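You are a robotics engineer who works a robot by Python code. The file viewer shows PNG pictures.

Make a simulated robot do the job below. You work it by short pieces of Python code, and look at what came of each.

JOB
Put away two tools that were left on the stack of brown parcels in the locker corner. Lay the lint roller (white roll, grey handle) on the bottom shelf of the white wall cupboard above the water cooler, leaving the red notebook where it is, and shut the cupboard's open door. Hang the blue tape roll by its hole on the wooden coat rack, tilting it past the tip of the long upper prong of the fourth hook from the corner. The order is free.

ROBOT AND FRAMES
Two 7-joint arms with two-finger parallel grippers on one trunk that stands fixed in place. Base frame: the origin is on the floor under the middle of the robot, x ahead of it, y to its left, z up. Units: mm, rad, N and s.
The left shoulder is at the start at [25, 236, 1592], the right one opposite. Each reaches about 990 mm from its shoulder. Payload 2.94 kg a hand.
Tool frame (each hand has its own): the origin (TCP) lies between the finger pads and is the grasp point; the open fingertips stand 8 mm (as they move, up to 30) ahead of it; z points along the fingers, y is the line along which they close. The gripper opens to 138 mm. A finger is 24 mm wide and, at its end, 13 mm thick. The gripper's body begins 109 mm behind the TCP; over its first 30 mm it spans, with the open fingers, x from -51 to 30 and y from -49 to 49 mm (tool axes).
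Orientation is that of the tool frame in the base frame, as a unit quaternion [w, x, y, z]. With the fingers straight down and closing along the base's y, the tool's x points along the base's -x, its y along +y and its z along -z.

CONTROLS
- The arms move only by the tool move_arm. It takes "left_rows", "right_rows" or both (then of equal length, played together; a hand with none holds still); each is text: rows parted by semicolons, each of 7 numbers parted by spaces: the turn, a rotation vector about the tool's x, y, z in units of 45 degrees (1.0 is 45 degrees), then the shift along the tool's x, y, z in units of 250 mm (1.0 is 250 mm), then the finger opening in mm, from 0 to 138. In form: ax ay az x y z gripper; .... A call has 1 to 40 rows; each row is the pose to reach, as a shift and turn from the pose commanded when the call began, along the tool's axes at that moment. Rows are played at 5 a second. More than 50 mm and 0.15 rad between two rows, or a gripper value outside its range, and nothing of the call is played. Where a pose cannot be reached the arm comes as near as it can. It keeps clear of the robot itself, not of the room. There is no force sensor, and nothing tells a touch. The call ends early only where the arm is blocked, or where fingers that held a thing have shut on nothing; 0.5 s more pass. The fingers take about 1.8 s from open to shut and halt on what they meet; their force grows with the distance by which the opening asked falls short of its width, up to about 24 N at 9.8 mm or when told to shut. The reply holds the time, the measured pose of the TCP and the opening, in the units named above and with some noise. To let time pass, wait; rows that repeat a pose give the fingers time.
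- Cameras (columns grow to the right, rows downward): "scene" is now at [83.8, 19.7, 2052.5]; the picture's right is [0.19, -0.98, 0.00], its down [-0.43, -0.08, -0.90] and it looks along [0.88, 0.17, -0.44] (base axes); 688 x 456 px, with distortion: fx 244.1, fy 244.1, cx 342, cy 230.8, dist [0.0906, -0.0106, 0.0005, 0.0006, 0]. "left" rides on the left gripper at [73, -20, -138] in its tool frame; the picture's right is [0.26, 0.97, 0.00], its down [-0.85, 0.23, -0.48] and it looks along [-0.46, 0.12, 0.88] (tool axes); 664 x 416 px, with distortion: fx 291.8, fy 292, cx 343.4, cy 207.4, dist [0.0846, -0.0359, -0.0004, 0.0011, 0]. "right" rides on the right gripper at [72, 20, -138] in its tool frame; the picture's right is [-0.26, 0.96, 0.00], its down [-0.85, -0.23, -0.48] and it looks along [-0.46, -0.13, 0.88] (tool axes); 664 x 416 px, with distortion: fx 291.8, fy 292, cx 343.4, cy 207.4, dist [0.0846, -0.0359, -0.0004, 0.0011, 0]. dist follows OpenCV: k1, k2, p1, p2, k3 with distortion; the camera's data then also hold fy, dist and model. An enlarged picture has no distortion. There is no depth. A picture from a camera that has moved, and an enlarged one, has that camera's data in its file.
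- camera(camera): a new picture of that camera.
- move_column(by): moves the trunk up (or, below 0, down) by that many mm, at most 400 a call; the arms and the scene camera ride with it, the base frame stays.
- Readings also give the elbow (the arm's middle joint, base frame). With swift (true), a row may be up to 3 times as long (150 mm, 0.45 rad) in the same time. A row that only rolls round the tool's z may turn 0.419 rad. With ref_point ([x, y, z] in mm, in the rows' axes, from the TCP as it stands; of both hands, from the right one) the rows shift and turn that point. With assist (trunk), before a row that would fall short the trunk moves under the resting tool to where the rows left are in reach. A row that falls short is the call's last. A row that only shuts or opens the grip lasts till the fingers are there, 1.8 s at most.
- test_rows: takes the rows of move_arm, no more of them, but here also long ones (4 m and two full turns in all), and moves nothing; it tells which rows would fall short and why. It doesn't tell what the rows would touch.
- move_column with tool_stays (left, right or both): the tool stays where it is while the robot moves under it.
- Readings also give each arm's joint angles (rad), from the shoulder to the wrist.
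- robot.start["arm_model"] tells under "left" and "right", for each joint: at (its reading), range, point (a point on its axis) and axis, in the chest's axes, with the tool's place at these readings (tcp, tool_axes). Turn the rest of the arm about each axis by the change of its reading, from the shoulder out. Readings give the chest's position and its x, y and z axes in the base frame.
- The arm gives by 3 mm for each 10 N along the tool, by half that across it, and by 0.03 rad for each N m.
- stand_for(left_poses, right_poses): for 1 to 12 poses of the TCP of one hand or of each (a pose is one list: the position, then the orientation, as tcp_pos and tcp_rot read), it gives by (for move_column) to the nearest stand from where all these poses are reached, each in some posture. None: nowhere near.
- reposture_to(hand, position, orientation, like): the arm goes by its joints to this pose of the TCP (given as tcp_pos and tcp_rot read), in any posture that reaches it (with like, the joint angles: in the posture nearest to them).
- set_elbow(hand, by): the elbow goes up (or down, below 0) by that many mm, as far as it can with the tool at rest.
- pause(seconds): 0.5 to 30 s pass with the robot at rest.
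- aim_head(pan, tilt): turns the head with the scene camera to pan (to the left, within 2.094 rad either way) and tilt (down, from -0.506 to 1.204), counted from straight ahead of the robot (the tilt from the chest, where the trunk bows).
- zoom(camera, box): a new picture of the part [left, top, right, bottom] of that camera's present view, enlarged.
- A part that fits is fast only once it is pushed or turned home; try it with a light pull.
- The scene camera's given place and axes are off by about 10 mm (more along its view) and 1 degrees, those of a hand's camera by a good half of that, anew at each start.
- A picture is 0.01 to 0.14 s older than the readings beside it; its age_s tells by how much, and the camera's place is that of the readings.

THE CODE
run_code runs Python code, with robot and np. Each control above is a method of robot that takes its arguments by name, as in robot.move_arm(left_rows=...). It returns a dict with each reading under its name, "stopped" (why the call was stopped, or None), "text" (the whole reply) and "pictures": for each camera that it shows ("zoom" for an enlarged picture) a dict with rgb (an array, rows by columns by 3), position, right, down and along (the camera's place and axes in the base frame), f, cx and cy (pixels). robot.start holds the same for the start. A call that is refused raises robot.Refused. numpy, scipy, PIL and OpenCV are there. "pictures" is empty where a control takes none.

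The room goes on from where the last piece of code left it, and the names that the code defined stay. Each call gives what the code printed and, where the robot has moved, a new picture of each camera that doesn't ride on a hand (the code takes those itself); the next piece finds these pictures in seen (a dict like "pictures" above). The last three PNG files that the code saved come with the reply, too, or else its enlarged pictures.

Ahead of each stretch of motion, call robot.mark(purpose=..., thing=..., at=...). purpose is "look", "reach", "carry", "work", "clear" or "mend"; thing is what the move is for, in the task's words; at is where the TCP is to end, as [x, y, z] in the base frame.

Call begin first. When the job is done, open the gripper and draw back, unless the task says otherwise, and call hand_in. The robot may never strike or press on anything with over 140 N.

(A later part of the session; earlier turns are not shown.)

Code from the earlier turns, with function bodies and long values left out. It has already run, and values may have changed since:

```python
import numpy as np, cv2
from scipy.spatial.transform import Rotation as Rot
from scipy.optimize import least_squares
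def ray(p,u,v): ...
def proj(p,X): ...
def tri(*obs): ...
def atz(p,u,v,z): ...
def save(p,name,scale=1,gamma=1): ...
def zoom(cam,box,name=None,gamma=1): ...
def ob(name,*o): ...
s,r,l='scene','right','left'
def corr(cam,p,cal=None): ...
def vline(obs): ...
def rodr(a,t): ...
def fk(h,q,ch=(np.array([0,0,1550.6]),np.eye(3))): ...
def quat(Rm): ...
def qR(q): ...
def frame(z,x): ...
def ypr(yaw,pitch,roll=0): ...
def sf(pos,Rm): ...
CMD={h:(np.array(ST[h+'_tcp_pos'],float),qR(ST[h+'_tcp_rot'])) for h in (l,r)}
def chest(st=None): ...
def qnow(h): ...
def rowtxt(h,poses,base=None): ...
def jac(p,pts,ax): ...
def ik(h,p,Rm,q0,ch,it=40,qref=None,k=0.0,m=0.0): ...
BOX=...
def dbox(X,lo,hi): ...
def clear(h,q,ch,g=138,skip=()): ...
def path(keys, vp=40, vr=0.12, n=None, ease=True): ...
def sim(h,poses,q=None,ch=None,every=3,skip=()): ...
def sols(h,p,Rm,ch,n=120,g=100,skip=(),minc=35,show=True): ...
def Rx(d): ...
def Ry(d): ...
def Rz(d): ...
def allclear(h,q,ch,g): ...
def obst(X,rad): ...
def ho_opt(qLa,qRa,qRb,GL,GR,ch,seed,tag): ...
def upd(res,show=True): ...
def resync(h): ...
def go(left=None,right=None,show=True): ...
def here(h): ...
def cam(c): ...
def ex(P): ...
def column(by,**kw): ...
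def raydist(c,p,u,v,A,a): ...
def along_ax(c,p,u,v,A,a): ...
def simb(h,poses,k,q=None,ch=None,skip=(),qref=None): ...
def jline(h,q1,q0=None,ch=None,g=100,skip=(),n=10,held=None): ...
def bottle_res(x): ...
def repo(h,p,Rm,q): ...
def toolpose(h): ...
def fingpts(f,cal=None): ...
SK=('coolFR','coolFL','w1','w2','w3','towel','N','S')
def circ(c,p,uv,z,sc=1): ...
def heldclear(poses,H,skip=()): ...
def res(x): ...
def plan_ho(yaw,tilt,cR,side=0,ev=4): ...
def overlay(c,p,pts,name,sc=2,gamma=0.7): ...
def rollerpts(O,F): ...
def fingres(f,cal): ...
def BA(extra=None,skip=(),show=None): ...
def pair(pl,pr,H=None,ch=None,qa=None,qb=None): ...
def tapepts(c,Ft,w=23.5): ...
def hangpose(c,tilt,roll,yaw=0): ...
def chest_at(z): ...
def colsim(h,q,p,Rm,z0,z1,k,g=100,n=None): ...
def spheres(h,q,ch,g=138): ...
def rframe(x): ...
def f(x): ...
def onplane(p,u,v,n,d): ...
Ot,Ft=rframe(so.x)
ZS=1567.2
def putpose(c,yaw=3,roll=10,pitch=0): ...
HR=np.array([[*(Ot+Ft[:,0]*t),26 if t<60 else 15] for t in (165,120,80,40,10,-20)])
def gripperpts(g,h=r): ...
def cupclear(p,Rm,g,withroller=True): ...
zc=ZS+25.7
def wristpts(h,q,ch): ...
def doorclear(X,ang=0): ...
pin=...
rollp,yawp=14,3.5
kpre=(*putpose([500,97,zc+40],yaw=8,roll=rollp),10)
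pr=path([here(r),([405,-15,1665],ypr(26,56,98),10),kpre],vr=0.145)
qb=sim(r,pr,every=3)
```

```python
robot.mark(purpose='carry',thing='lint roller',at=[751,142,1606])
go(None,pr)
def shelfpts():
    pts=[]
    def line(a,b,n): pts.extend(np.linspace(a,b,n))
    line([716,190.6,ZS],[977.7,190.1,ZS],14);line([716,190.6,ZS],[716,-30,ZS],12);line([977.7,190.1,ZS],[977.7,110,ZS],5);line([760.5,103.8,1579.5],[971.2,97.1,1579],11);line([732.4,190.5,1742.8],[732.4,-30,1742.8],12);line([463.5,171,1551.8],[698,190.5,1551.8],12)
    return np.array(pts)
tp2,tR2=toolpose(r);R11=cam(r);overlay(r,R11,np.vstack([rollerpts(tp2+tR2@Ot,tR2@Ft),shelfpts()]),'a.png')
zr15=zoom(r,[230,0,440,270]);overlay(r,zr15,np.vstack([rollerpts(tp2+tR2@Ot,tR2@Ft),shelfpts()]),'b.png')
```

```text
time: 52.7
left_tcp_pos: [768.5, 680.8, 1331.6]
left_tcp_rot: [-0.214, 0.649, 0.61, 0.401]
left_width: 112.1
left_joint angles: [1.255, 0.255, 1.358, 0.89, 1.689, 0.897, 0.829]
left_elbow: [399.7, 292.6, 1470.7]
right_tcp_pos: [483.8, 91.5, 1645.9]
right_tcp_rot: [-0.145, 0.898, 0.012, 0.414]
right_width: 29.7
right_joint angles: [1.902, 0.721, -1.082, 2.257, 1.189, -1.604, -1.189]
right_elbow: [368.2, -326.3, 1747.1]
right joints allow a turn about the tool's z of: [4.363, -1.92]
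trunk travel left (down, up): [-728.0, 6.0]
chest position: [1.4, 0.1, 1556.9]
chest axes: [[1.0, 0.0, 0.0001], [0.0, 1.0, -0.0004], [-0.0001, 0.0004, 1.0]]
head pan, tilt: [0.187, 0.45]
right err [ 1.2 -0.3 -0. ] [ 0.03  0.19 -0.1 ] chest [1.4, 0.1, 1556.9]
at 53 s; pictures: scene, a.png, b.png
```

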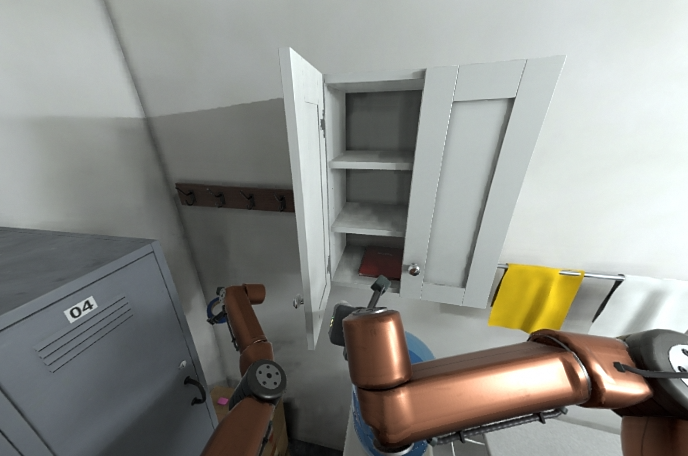

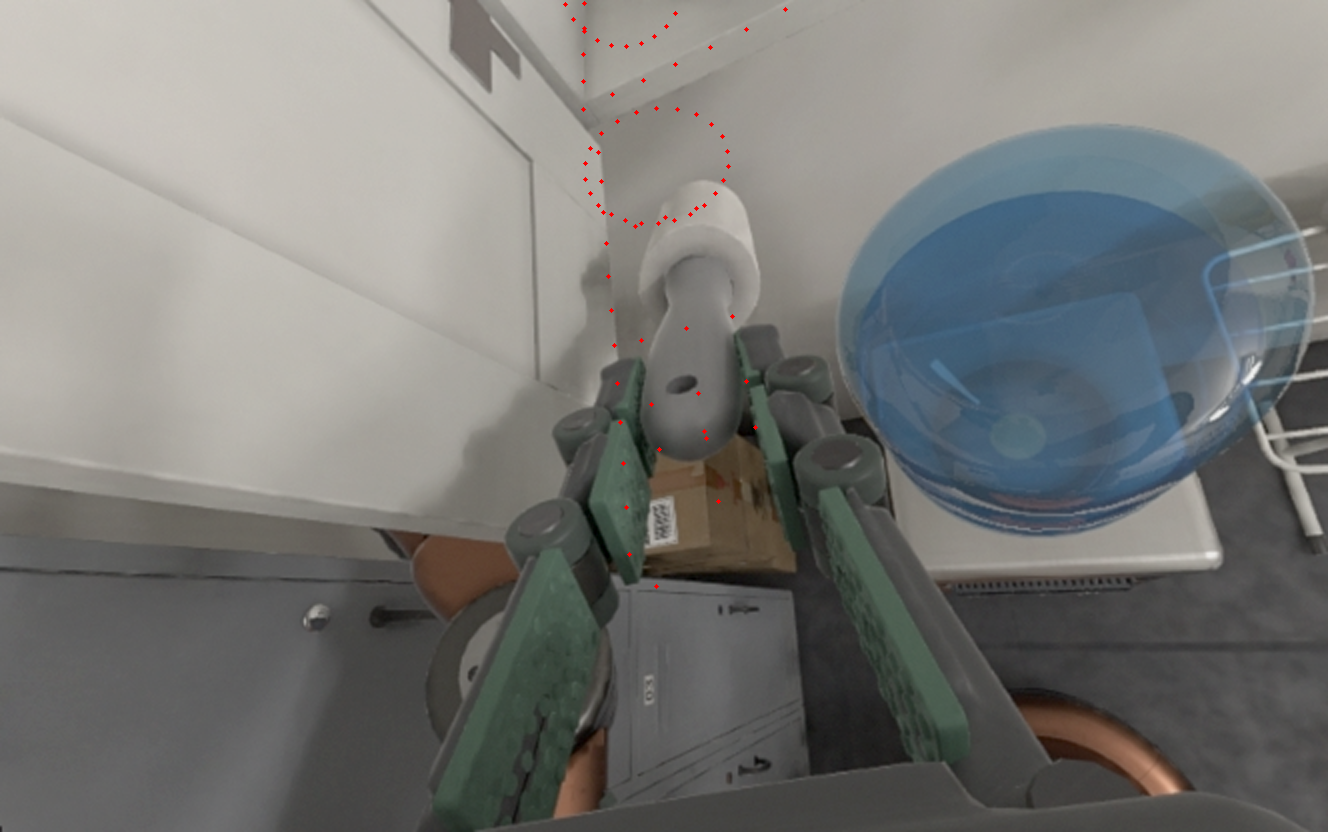

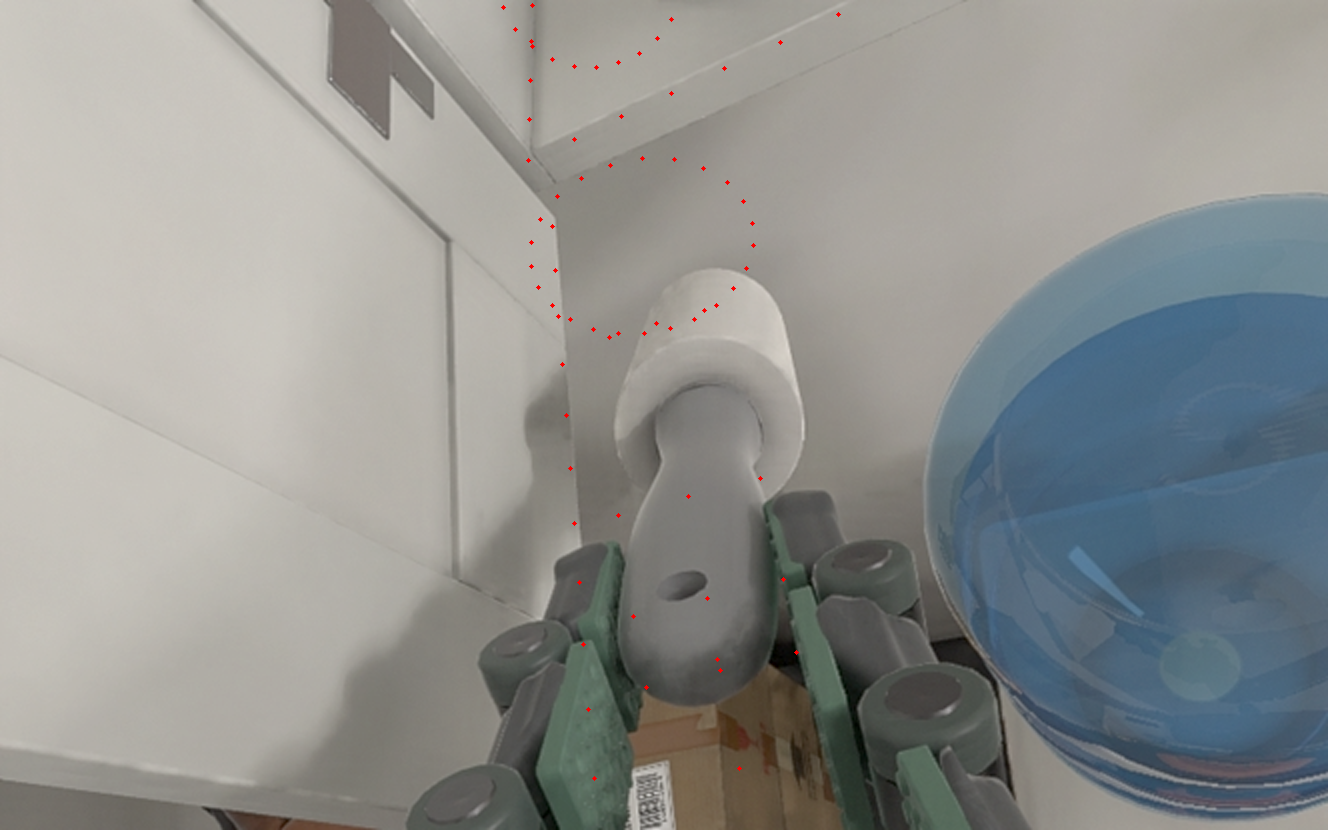

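```python
def fitroller(pic,tp,tR,sil,near,far,pairs,endp,x0):
    def fr(x):
        Fr=Rot.from_rotvec([x[3],x[4],0]).as_matrix()@ypr(180,0).T;return x[:3]-146*Fr[:,0],Fr
    def f(x):
        Ot,Ft=fr(x);O=tp+tR@Ot;a=tR@Ft[:,0];out=[]
        for u,v in sil: out.append(raydist(r,pic,u/2-.25,v/2-.25,O,a)-25.9)
        for ss,pts in ((59,near),(-39.5,far)):
            for u,v in pts:
                X=onplane(corr(r,pic),u/2-.25,v/2-.25,a,(O+ss*a)@a);out.append((np.linalg.norm(X-O-ss*a)-25.8)*0.8)
        for p1,p2 in pairs: out.append(0.5*(raydist(r,pic,p1[0]/2,p1[1]/2,O,a)-raydist(r,pic,p2[0]/2,p2[1]/2,O,a)))
        if endp is not None:
            o,d=ray(corr(r,pic),endp[0]/2,endp[1]/2);e=O+171*a-o;out.append(0.4*(np.linalg.norm(e-(e@d)*d)-12))
        out.append(x[1]-0.5);out.append((x[2]-24)/8)
        return out
    so=least_squares(f,x0);print(so.x[:3],np.degrees(so.x[3:]),so.fun.round(1));return fr(so.x)
Ot0,Ft0=Ot.copy(),Ft.copy()
Ot1,Ft1=fitroller(zr15,tp2,tR2,[(622,395),(652,305),(779,310),(802,400)],[(710,336),(615,435),(804,430),(640,488),(778,490)],[(718,267),(680,277),(760,281)],[((657,450),(759,450)),((623,570),(776,590)),((625,660),(768,660))],(695,705),[0,0,24,0,0])
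print('axis in tool',Ft1[:,0],'world',tR2@Ft1[:,0],'tip',tp2+tR2@(Ot1-42*Ft1[:,0]),'end',Ot1+183*Ft1[:,0])
overlay(r,zr15,rollerpts(tp2+tR2@Ot1,tR2@Ft1),'a.png')
zr16=zoom(r,[230,0,440,270]);overlay(r,zr16,rollerpts(tp2+tR2@Ot1,tR2@Ft1),'b.png')
L10=cam(l);save(L10,'c.png',1.5,0.7)
```

```text
[ 2.84  0.58 23.7 ] [-2.6   1.85] [-0.2 -0.1 -0.6  0.4 -0.3  0.3  0.1  0.3  0.3  0.1 -0.   0.7 -0.1  0.4 -0.1 -0.7  0.1 -0. ]
axis in tool [-0.03 -0.05 -1.  ] world [-0.77 -0.22  0.6 ] tip [ 647.55  139.13 1520.32] end [  1.65  -1.1  -13.25]
at 53 s; pictures: a.png, b.png, c.png
```

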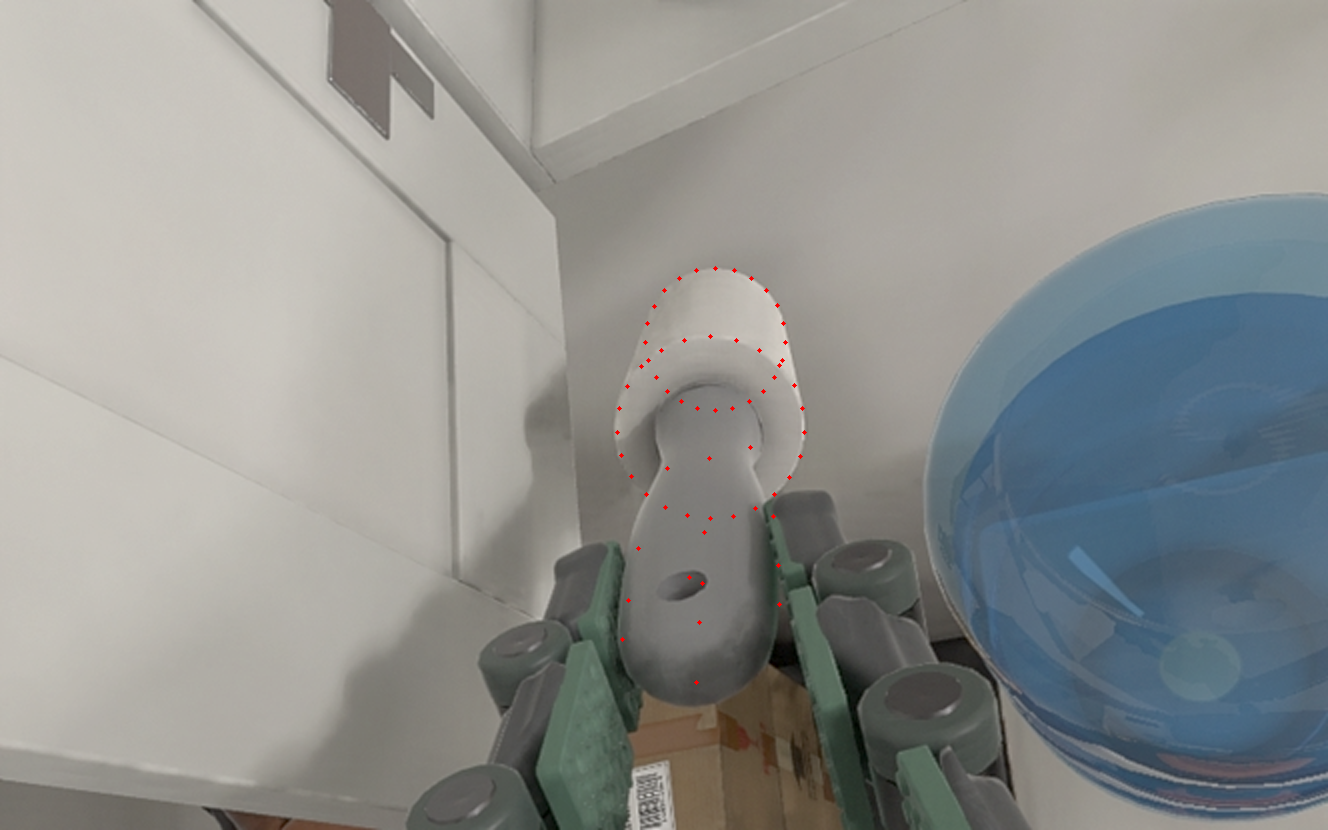

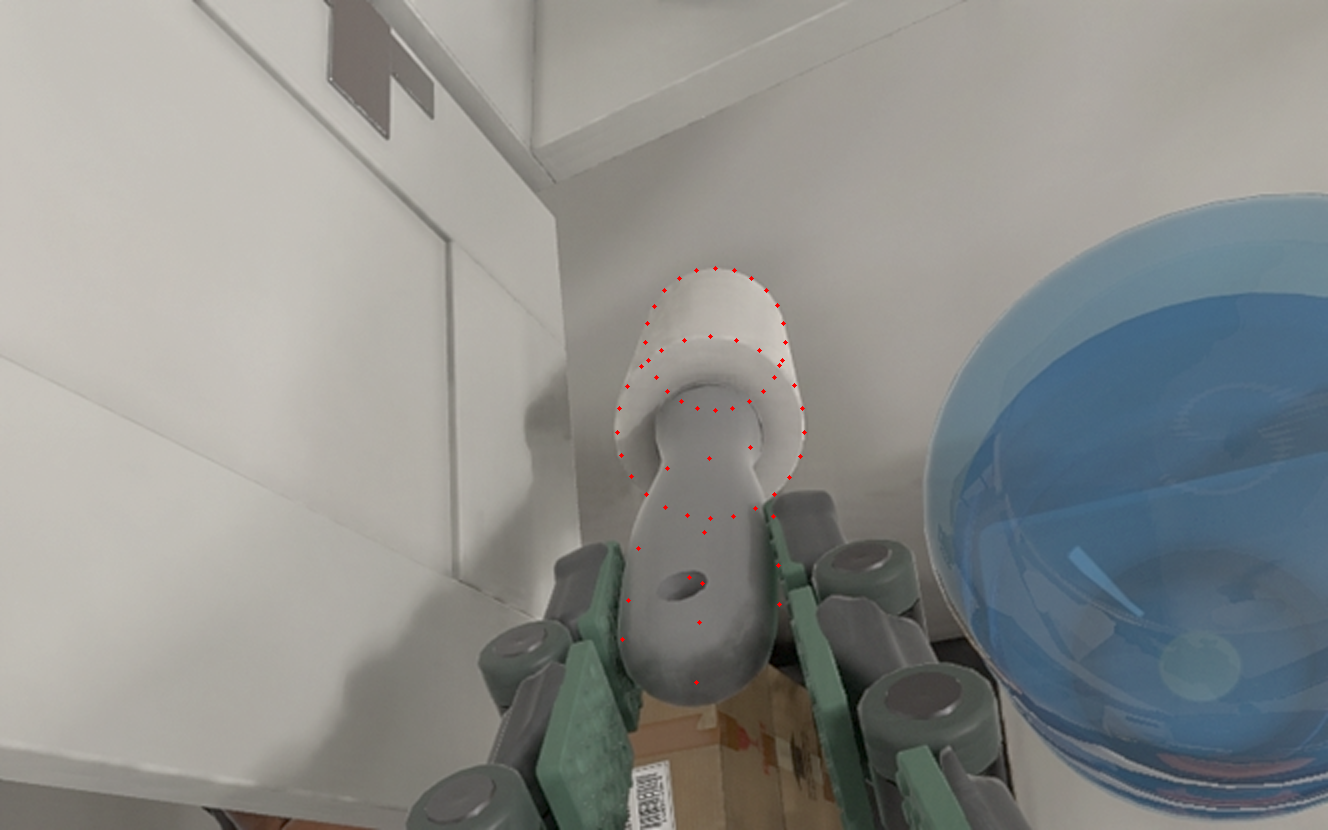

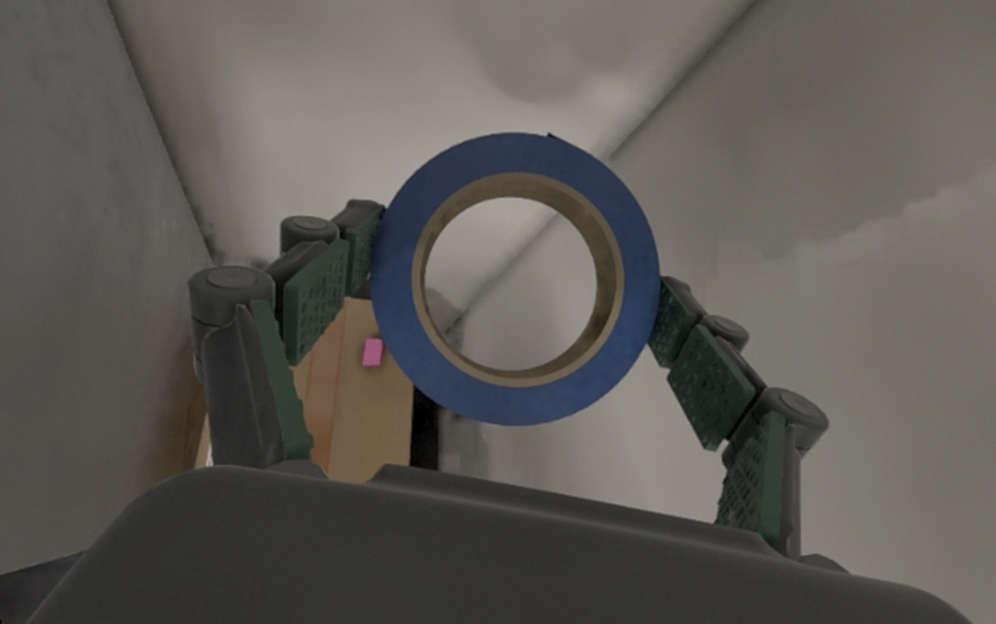

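```python
PV=Ot1+146*Ft1[:,0]
Rh=putpose([0,0,0],yaw=5.5,roll=12)[1]
def atC(c,Rm=None,g=10):
    Rm=Rh if Rm is None else Rm;return (np.array(c,float)-Rm@PV,Rm,g)
Ot,Ft=Ot1,Ft1
ph=path([here(r),atC([520,102,1715]),atC([590,111,1738]),atC([692,121,1718])],vp=25)
qb=sim(r,ph,every=4,skip=('cupb',))
q=qnow(r)
for p in ph:
    q,e=ik(r,p[0],p[1],q,chest());print(p[0].round(),(p[0]+p[1]@(Ot-42*Ft[:,0])).round(),cupclear(p[0],p[1],31),doorclear(wristpts(r,q,chest())[0]))
```

```text
0 [ 483.   92. 1654.] [ 1.92  0.72 -1.07  2.24  1.21 -1.61 -1.19] err 0.000 elb [ 369. -321. 1751.] [(54, 'door', 'finger'), (71, 'knob', 'finger')]
4 [ 509.   99. 1735.] [ 2.04  0.69 -1.03  2.    1.32 -1.65 -1.36] err 0.000 elb [ 352. -298. 1789.] [(47, 'door', 'finger'), (78, 'knob', 'finger')]
8 [ 603.  110. 1749.] [ 2.01  0.62 -1.09  1.71  1.24 -1.53 -1.57] err 0.000 elb [ 364. -276. 1776.] [(21, 'door', 'body'), (114, 'knob', 'finger')]
12 [ 672.  117. 1731.] [ 1.97  0.55 -1.14  1.52  1.19 -1.42 -1.69] err 0.000 elb [ 376. -256. 1756.] [(15, 'door', 'body'), (113, 'knob', 'body')]
[ 483.   92. 1654.] [ 647.  139. 1529.] {'left': (21.9, 'roll'), 'floor': (42.7, 'roll')} 160.3
[ 484.   93. 1670.] [ 649.  137. 1545.] {'left': (23.9, 'roll'), 'floor': (41.6, 'roll')} 157.7
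[ 487.   94. 1694.] [ 653.  134. 1568.] {'left': (26.6, 'roll'), 'floor': (44.5, 'roll')} 152.2
[ 494.   96. 1717.] [ 661.  133. 1591.] {'left': (28.3, 'roll')} 144.3
[ 509.   99. 1735.] [ 676.  136. 1609.] {'left': (27.1, 'roll')} 131.7
[ 531.  102. 1744.] [ 698.  139. 1618.] {'left': (26.1, 'roll'), 'floor': (41.8, 'roll')} 115.0
[ 555.  105. 1749.] [ 721.  141. 1624.] {'left': (23.6, 'roll'), 'floor': (36.9, 'roll')} 100.0
[ 579.  108. 1751.] [ 745.  144. 1625.] {'left': (20.9, 'roll'), 'floor': (37.2, 'roll'), 'nb': (37.5, 'roll')} 88.3
[ 603.  110. 1749.] [ 769.  147. 1623.] {'left': (18.3, 'roll'), 'floor': (35.9, 'roll'), 'nb': (31.6, 'roll')} 81.1
[ 627.  113. 1746.] [ 793.  149. 1620.] {'left': (15.9, 'roll'), 'floor': (32.5, 'roll'), 'nb': (30.8, 'roll'), 'up': (41.1, 'roll')} 75.6
[ 650.  115. 1740.] [ 816.  151. 1614.] {'left': (13.7, 'roll'), 'floor': (26.4, 'roll'), 'nb': (27.3, 'roll')} 69.0
[ 665.  116. 1734.] [ 831.  152. 1608.] {'left': (12.4, 'roll'), 'floor': (20.6, 'roll'), 'nb': (24.6, 'roll'), 'up': (41.0, 'tip')} 60.8
[ 672.  117. 1731.] [ 839.  153. 1605.] {'left': (11.8, 'roll'), 'floor': (17.3, 'roll'), 'nb': (23.3, 'roll'), 'up': (35.7, 'tip')} 58.1
at 53 s; pictures: none, as the robot has not moved
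```

```python
ph=path([here(r),atC([520,101,1718]),atC([590,109,1740]),atC([688,117,1724])],vp=25)
print(cupclear(*ph[-1][:2],31))
go(None,ph)
tp2,tR2=toolpose(r);R12=cam(r);overlay(r,R12,np.vstack([rollerpts(tp2+tR2@Ot,tR2@Ft),shelfpts()]),'a.png')
zr17=zoom(r,[230,0,440,270]);overlay(r,zr17,np.vstack([rollerpts(tp2+tR2@Ot,tR2@Ft),shelfpts()]),'b.png')
```

```text
{'left': (15.8, 'roll'), 'floor': (23.3, 'roll'), 'nb': (23.6, 'roll'), 'up': (36.8, 'tip')}
time: 55.8
left_tcp_pos: [768.6, 680.6, 1331.5]
left_tcp_rot: [-0.214, 0.649, 0.61, 0.401]
left_width: 112.1
left_joint angles: [1.255, 0.255, 1.358, 0.89, 1.689, 0.897, 0.829]
left_elbow: [399.7, 292.6, 1470.7]
right_tcp_pos: [667.4, 111.9, 1739.3]
right_tcp_rot: [-0.121, 0.899, 0.001, 0.422]
right_width: 29.7
right_joint angles: [1.976, 0.567, -1.129, 1.536, 1.192, -1.433, -1.695]
right_elbow: [373.8, -260.7, 1760.1]
right joints allow a turn about the tool's z of: [5.585, -1.396]
trunk travel left (down, up): [-728.0, 6.0]
chest position: [1.5, -0.0, 1556.9]
chest axes: [[1.0, 0.0, 0.0001], [0.0, 1.0, -0.0003], [-0.0001, 0.0003, 1.0]]
head pan, tilt: [0.187, 0.45]
right err [-0.8 -0.8  2.7] [ 0.06 -0.21 -0.01] chest [1.5, -0.0, 1556.9]
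at 56 s; pictures: scene, a.png, b.png
```

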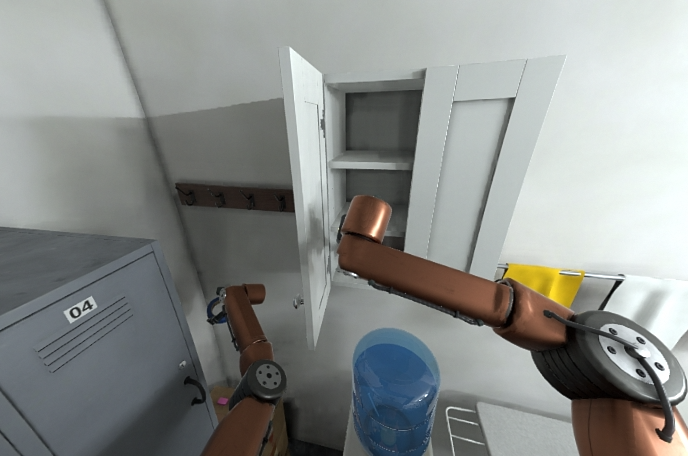

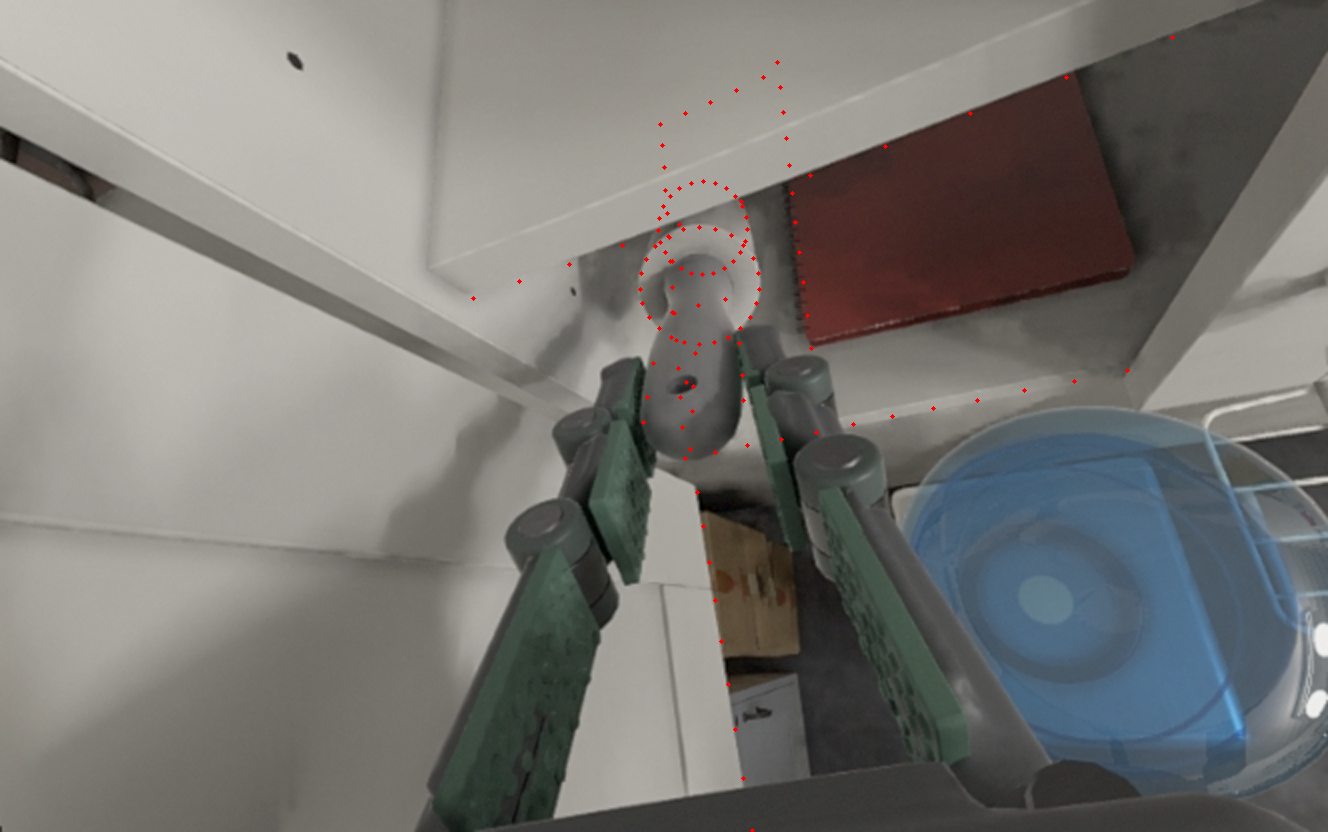

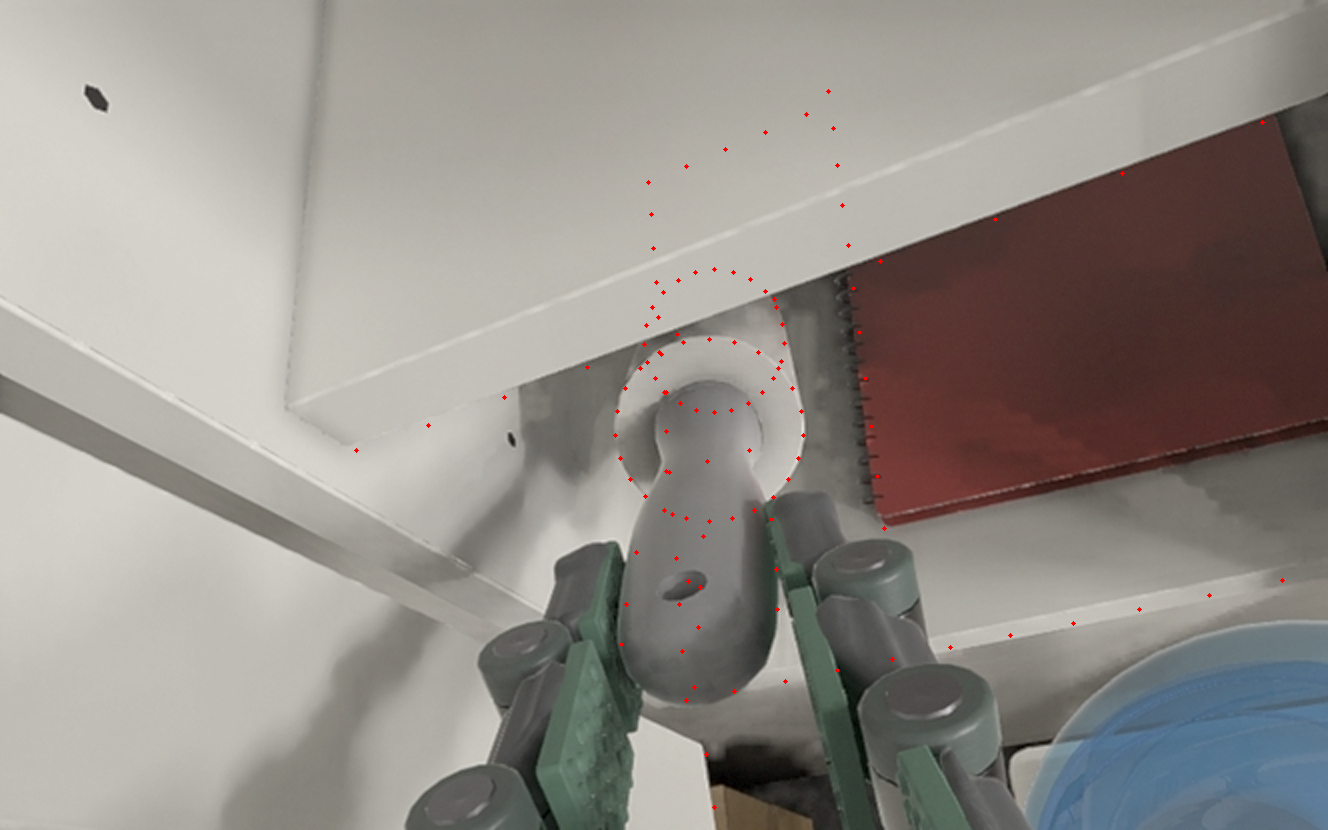

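```python
ob('nbFLt',(r,zr17,878/2,514/2));ob('sh2',(r,zr17,352/2,446/2));ob('shelfLFT',(r,zr15,534/2,150/2));ob('shelfLFB',(r,zr15,555/2,182/2));ob('doorBL',(r,R12,1139/2,409/2))
P=BA(ex,SK,('tip4','shelfLFT','shelfLFB','shelfLB','nbFL','nbFLt','nbBLt','odoorB','doorBL','sh2'))
zs19=zoom(s,[270,260,360,355]);overlay(s,zs19,np.array([P['odoorB'],P['odoorB2'],P['knobL']]),'a.png',1)
ZS=P['shelfLFT'][2];zc=ZS+25.7
def settle(p,Rm):
    for ang in np.arange(0,60,0.25):
        Rr=Ry(ang);O_=PV+Rr@(Ot1-PV);F_=Rr@Ft1;aw=Rm@F_[:,0]
        lo=min((p+Rm@(O_+ss*F_[:,0]))[2] for ss in (-40,59))-25.7*np.sqrt(1-aw[2]**2)
        if lo>=ZS or aw[2]<0: break
    return O_,F_,ang,np.degrees(np.arcsin(aw[2]))
pd=path([here(r),atC([684,119,1697]),atC([668,128,1660]),atC([682,136,1622]),atC([725,141,1603]),atC([770,145,zc+2])],vp=18)
q=qnow(r)
for p in pd:
    q,e=ik(r,p[0],p[1],q,chest());Ot,Ft,ang,el=settle(p[0],p[1]);print((p[0]+p[1]@PV).round(),ang,round(el),(p[0]+p[1]@(Ot-42*Ft[:,0])).round(),cupclear(p[0],p[1],31),doorclear(wristpts(r,q,chest())[0]))
```

```text
scene [ 1.17 -1.04  0.22] [  0.4   6.8 -24.1] sd [0.08 0.1  0.07] [1.3 1.4 1.5]
right [-0.38 -0.19  0.25] [-2.4 -4.3 -2.4] sd [0.07 0.06 0.09] [0.5 0.5 1.5]
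left [-0.61  0.14  0.39] [-2.6  6.6 -7.9] sd [0.06 0.06 0.16] [0.6 0.6 1.5]
doorBL [ 698.9  -32.7 1551.9] sd [1.5 0.8 1.6] [0.5 0.4 0.1 0.1 0.3 0.8]
shelfLFT [ 718.1  190.4 1567. ] sd [2.4 1.2 1.9] [0.4 0.7 0.5 0.6 1.5]
shelfLFB [ 718.4  191.3 1550. ] sd [2.7 1.3 2.1] [0.6 1.4 0.2 0.1 0.9]
shelfLB [ 979.8  190.6 1567.1] sd [3.9 1.5 2. ] [0.1 0.6 0.4 0.3]
odoorB [ 464.1  171.5 1552.3] sd [1.6 1.5 1.6] [0.4 0.6 0.4 0.6]
nbFL [ 763.3  104.3 1568.9] sd [3.2 1.1 2.2] [0.  0.3 0.5 0.2]
nbFLt [ 764.6  104.5 1578.7] sd [1.8 0.9 1.9] [1.1 0.6 1.1 0.3 0.9]
nbBLt [ 972.3   97.4 1578.8] sd [5.  1.3 2.5] [0.5 0.6 0.3 0.1]
tip4 [ 914.1  459.4 1800.9] sd [2.4 1.6 1.6] [0.1 0.4 0.3]
sh2 [ 732.4  190.5 1743.5] sd [1.7 1.1 1.6] [0.3 0.2 0.5 0.5]
[ 688.  117. 1718.] 0.0 37 [ 834.  149. 1605.] {'left': (15.7, 'roll'), 'floor': (17.8, 'roll'), 'nb': (20.2, 'roll'), 'up': (39.5, 'tip')} 63.0
[ 686.  118. 1707.] 0.0 37 [ 833.  150. 1594.] {'left': (14.9, 'roll'), 'floor': (6.6, 'roll'), 'nb': (16.3, 'roll')} 63.8
[ 682.  120. 1691.] 4.0 33 [ 836.  150. 1588.] {'left': (14.4, 'roll'), 'floor': (-0.3, 'roll'), 'nb': (15.3, 'roll')} 65.1
[ 674.  124. 1676.] 9.75 28 [ 838.  152. 1589.] {'left': (13.2, 'roll'), 'floor': (-0.2, 'roll'), 'nb': (16.6, 'roll')} 65.3
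[ 668.  128. 1661.] 15.5 22 [ 841.  153. 1591.] {'left': (11.9, 'roll'), 'floor': (0.1, 'roll'), 'nb': (18.2, 'roll')} 61.6
[ 671.  131. 1644.] 21.25 16 [ 850.  153. 1592.] {'left': (11.6, 'roll'), 'floor': (0.3, 'roll'), 'nb': (18.6, 'roll')} 57.7
[ 677.  134. 1629.] 26.5 11 [ 861.  153. 1592.] {'left': (11.6, 'roll'), 'floor': (0.6, 'roll'), 'nb': (17.8, 'roll')} 54.1
[ 688.  137. 1617.] 30.5 7 [ 874.  154. 1593.] {'left': (11.3, 'roll'), 'floor': (0.7, 'roll'), 'nb': (16.4, 'roll')} 52.1
[ 704.  139. 1609.] 32.75 5 [ 890.  154. 1593.] {'left': (11.0, 'roll'), 'floor': (0.6, 'roll'), 'nb': (15.6, 'roll')} 45.7
[ 720.  141. 1604.] 34.5 3 [ 907.  154. 1593.] {'left': (10.7, 'roll'), 'floor': (1.0, 'roll'), 'nb': (15.9, 'roll')} 42.2
[ 736.  142. 1600.] 35.75 2 [ 924.  155. 1593.] {'left': (9.9, 'roll'), 'floor': (0.7, 'roll'), 'nb': (16.0, 'roll')} 38.4
[ 753.  144. 1597.] 36.75 1 [ 941.  156. 1593.] {'left': (9.1, 'roll'), 'floor': (0.5, 'roll'), 'nb': (12.4, 'tip'), 'up': (31.2, 'cam'), 'back': (34.6, 'roll')} 34.6
[ 764.  145. 1595.] 37.25 1 [ 952.  156. 1593.] {'left': (8.5, 'roll'), 'floor': (0.6, 'roll'), 'nb': (10.2, 'tip'), 'up': (20.0, 'cam'), 'back': (23.4, 'roll')} 32.4
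[ 770.  145. 1595.] 37.5 0 [ 958.  157. 1593.] {'left': (8.2, 'roll'), 'floor': (0.9, 'roll'), 'nb': (10.6, 'tip'), 'up': (14.3, 'cam'), 'back': (17.8, 'roll')} 31.3
at 56 s; pictures: a.png
```

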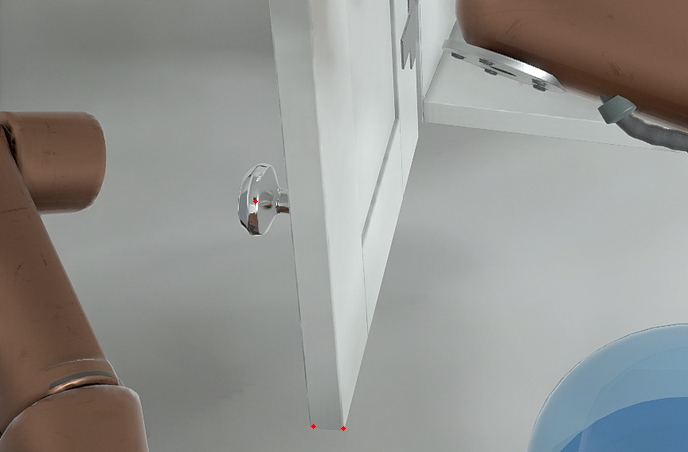

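```python
pd=path([here(r),atC([684,118,1697]),atC([668,127,1660]),atC([682,135,1622]),atC([725,140,1604])],vp=18)
go(None,pd)
tp2,tR2=toolpose(r);Ot,Ft,ang,el=settle(tp2,tR2)
def shelfpts():
    pts=[]
    def line(a,b,n): pts.extend(np.linspace(a,b,n))
    line(P['shelfLFT'],P['shelfLB'],14);line(P['shelfLFT'],P['shelfLFT']-[0,220,0],12);line(P['shelfLB'],P['shelfLB']-[0,80,0],5);line(P['nbFLt'],P['nbBLt'],11);line(P['sh2'],P['sh2']-[0,220,0],12)
    return np.array(pts)
R13=cam(r);overlay(r,R13,np.vstack([rollerpts(tp2+tR2@Ot,tR2@Ft),shelfpts()]),'a.png')
zr18=zoom(r,[230,0,440,270]);overlay(r,zr18,np.vstack([rollerpts(tp2+tR2@Ot,tR2@Ft),shelfpts()]),'b.png')
```

```text
time: 58.4
left_tcp_pos: [768.5, 680.6, 1331.6]
left_tcp_rot: [-0.214, 0.649, 0.61, 0.401]
left_width: 112.1
left_joint angles: [1.255, 0.255, 1.358, 0.89, 1.689, 0.897, 0.829]
left_elbow: [399.7, 290.8, 1469.9]
right_tcp_pos: [703.8, 133.1, 1619.0]
right_tcp_rot: [-0.123, 0.898, 0.002, 0.423]
right_width: 29.7
right_joint angles: [1.827, 0.504, -1.257, 1.573, 1.012, -1.304, -1.583]
right_elbow: [398.4, -253.8, 1697.6]
right joints allow a turn about the tool's z of: [5.585, -1.571]
trunk travel left (down, up): [-728.0, 6.0]
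chest position: [1.3, -0.0, 1557.1]
chest axes: [[1.0, 0.0, 0.0002], [0.0, 1.0, -0.0003], [-0.0002, 0.0003, 1.0]]
head pan, tilt: [0.187, 0.45]
right err [-1.4 -2.6  2.4] [ 0.23 -0.37  0.18] chest [1.3, -0.0, 1557.1]
at 58 s; pictures: scene, a.png, b.png
```

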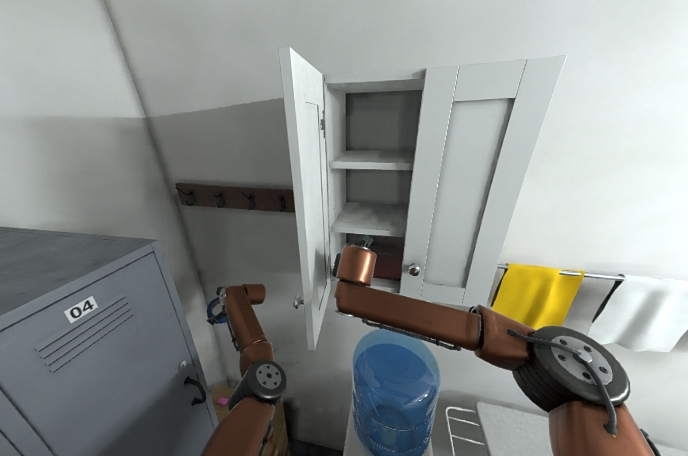

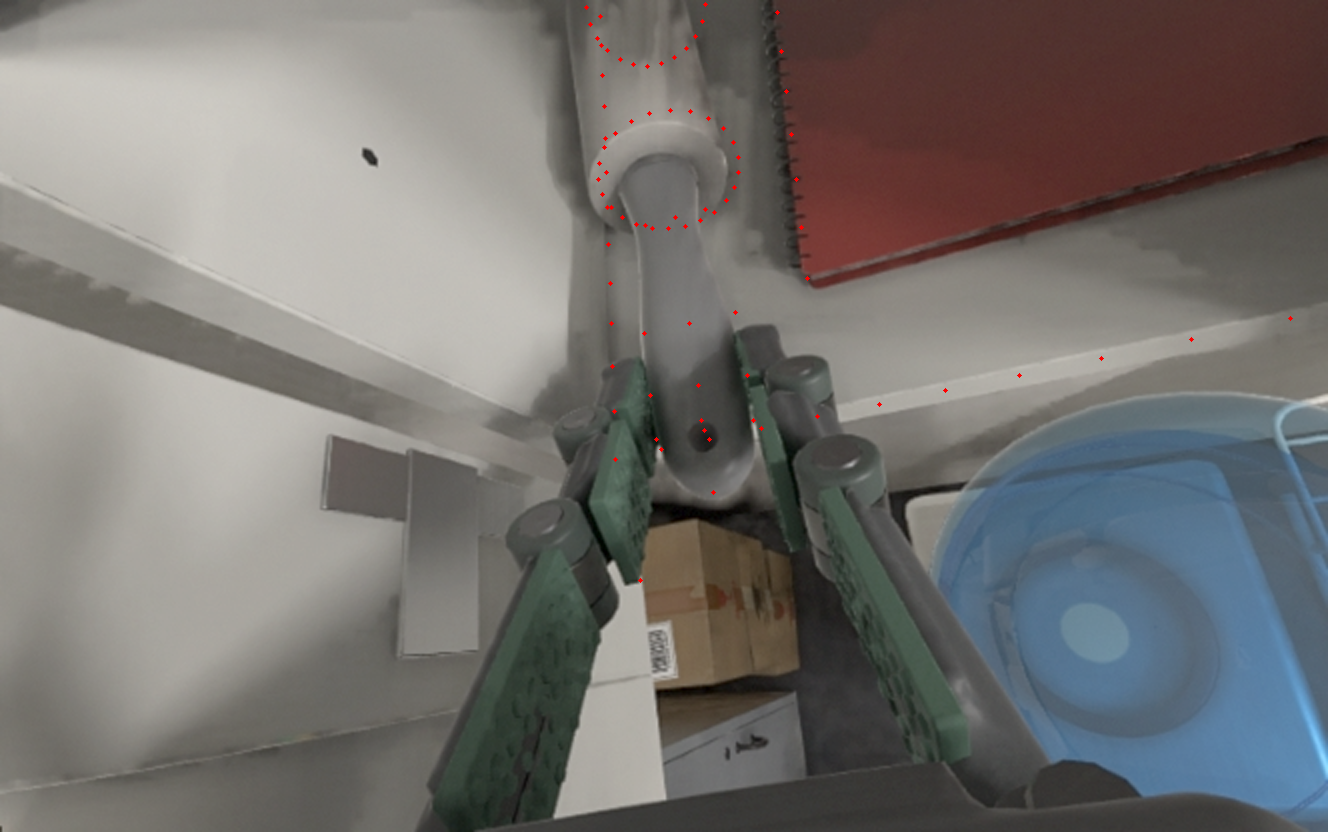

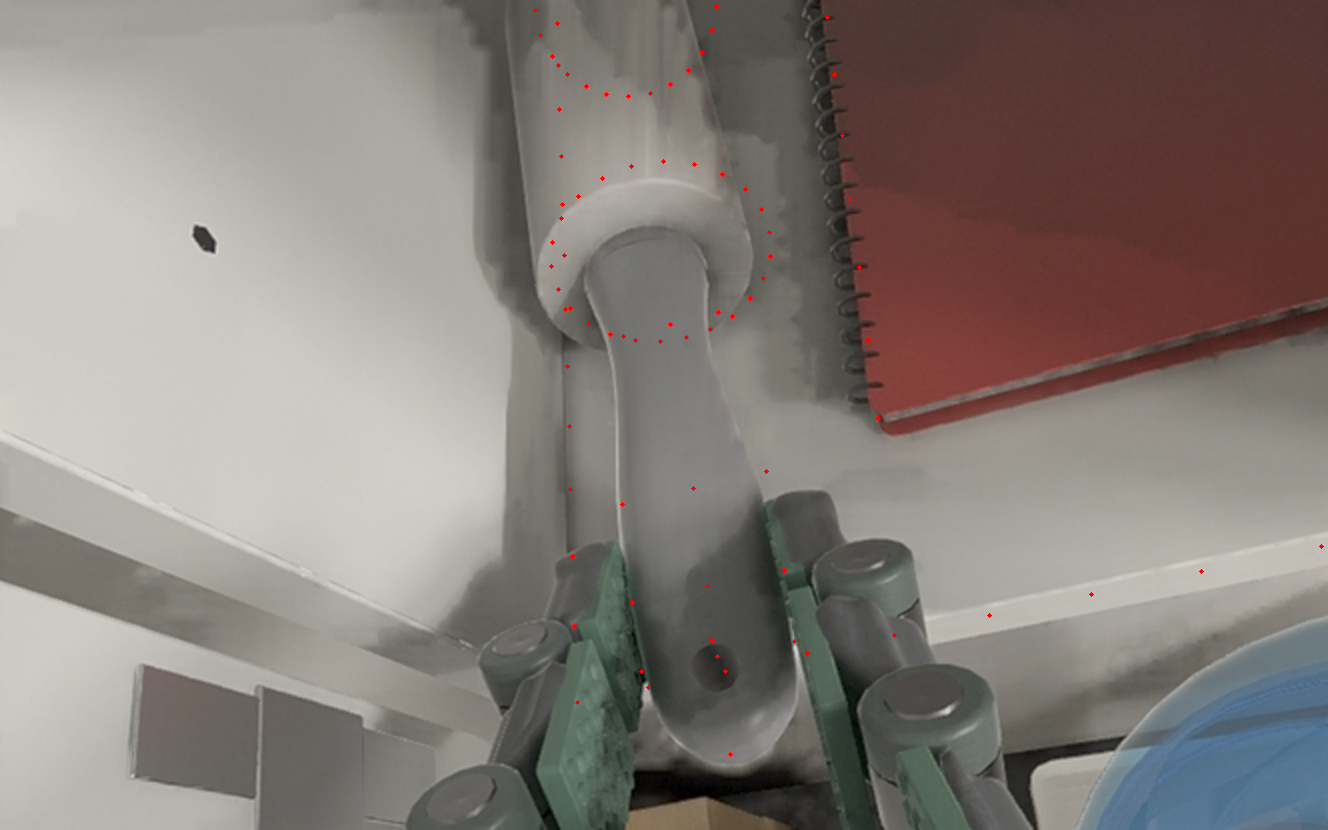

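```python
Ot,Ft=fitroller(zr18,tp2,tR2,[(506,20),(535,260),(690,20),(748,225)],[(650,180),(537,275),(751,255),(570,338),(722,320),(580,202)],[],[((617,450),(745,450)),((610,340),(709,330)),((648,690),(795,660))],(730,765),[0,0,24,0,0.6])
for ss in (-42,59,146,183): print(ss,(tp2+tR2@(Ot+ss*Ft[:,0])).round(1))
overlay(r,zr18,np.vstack([rollerpts(tp2+tR2@Ot,tR2@Ft),shelfpts()]),'b.png')
Ot1,Ft1=Ot.copy(),Ft.copy();PV=Ot1+146*Ft1[:,0]
Rh2=putpose([0,0,0],yaw=3.6,roll=12)[1]
pe=path([here(r),atC([752,143,1599],Rh2),atC([771,145,zc+0.5],Rh2)],vp=18)
q=qnow(r)
for p in pe:
    q,e=ik(r,p[0],p[1],q,chest());Ot,Ft,ang,el=settle(p[0],p[1]);print((p[0]+p[1]@PV).round(),ang,round(el),(p[0]+p[1]@(Ot-42*Ft[:,0])).round(),cupclear(p[0],p[1],31),doorclear(wristpts(r,q,chest())[0]))
print(cupclear(p[0],p[1],40))
```

```text
[-0.35  0.18 25.7 ] [ 0.17 34.99] [ 0.  -0.1  0.   0.4 -0.3  0.1 -0.3  0.4 -0.4 -0.  -0.1 -0.4  0.5 -0.2 -0.3  0.2]
-42 [ 909.2  162.6 1590.7]
59 [ 809.2  149.8 1597.3]
146 [ 723.1  138.7 1603. ]
183 [ 686.5  134.  1605.4]
[ 730.  141. 1601.] 0.5 2 [ 917.  161. 1593.] {'left': (3.8, 'roll'), 'floor': (0.4, 'roll'), 'nb': (18.2, 'roll')} 39.1
[ 741.  142. 1600.] 0.0 1 [ 928.  156. 1597.] {'left': (8.4, 'roll'), 'floor': (5.1, 'roll'), 'nb': (17.7, 'roll')} 32.8
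[ 756.  143. 1598.] 0.0 0 [ 944.  155. 1598.] {'left': (7.2, 'body'), 'floor': (5.8, 'roll'), 'nb': (9.3, 'tip'), 'up': (43.5, 'cam'), 'back': (31.4, 'roll')} 27.6
[ 766.  145. 1595.] 0.0 0 [ 954.  156. 1595.] {'left': (7.0, 'body'), 'floor': (2.8, 'roll'), 'nb': (9.1, 'tip'), 'up': (33.7, 'cam'), 'back': (21.6, 'roll')} 25.6
[ 771.  145. 1593.] 0.0 0 [ 959.  157. 1593.] {'left': (6.9, 'body'), 'floor': (0.9, 'roll'), 'nb': (9.6, 'tip'), 'up': (28.9, 'cam'), 'back': (16.8, 'roll')} 24.7
{'left': (6.9, 'body'), 'floor': (0.9, 'roll'), 'nb': (5.2, 'tip'), 'up': (28.9, 'cam'), 'back': (16.8, 'roll')}
at 58 s; pictures: b.png
```

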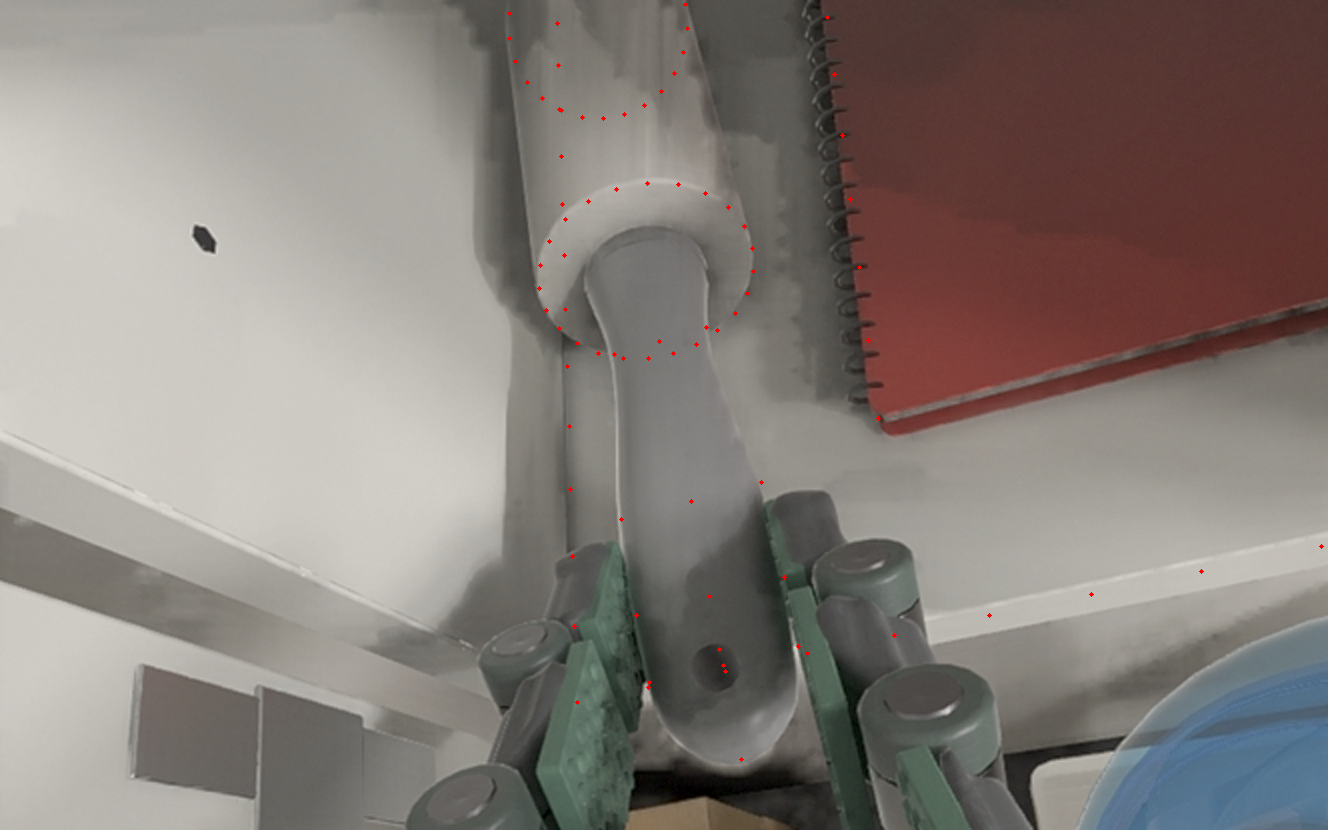

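```python
pe=path([here(r),atC([752,144,1598],Rh2),atC([772,146.5,zc-0.5],Rh2)],vp=18);pe+=[(pe[-1][0],pe[-1][1],39)]
go(None,pe)
tp2,tR2=toolpose(r);Ot,Ft=Ot1,Ft1
R14=cam(r);overlay(r,R14,np.vstack([rollerpts(tp2+tR2@Ot,tR2@Ft),shelfpts()]),'a.png')
```

```text
time: 59.9
left_tcp_pos: [768.5, 680.8, 1331.4]
left_tcp_rot: [-0.214, 0.649, 0.61, 0.401]
left_width: 112.1
left_joint angles: [1.255, 0.255, 1.358, 0.89, 1.689, 0.897, 0.829]
left_elbow: [399.7, 290.8, 1469.9]
right_tcp_pos: [749.4, 142.8, 1607.4]
right_tcp_rot: [-0.106, 0.883, -0.02, 0.457]
right_width: 38.7
right_joint angles: [1.82, 0.419, -1.314, 1.407, 0.916, -1.246, -1.58]
right_elbow: [403.3, -226.6, 1683.1]
right joints allow a turn about the tool's z of: [5.411, -1.571]
trunk travel left (down, up): [-728.0, 6.0]
chest position: [-0.2, 0.8, 1557.3]
chest axes: [[1.0, 0.0, 0.0001], [0.0, 1.0, -0.0005], [-0.0001, 0.0005, 1.0]]
head pan, tilt: [0.187, 0.45]
right err [-2.   0.5  0.5] [-0.09 -0.13  0.14] chest [-0.2, 0.8, 1557.3]
at 60 s; pictures: scene, a.png
```

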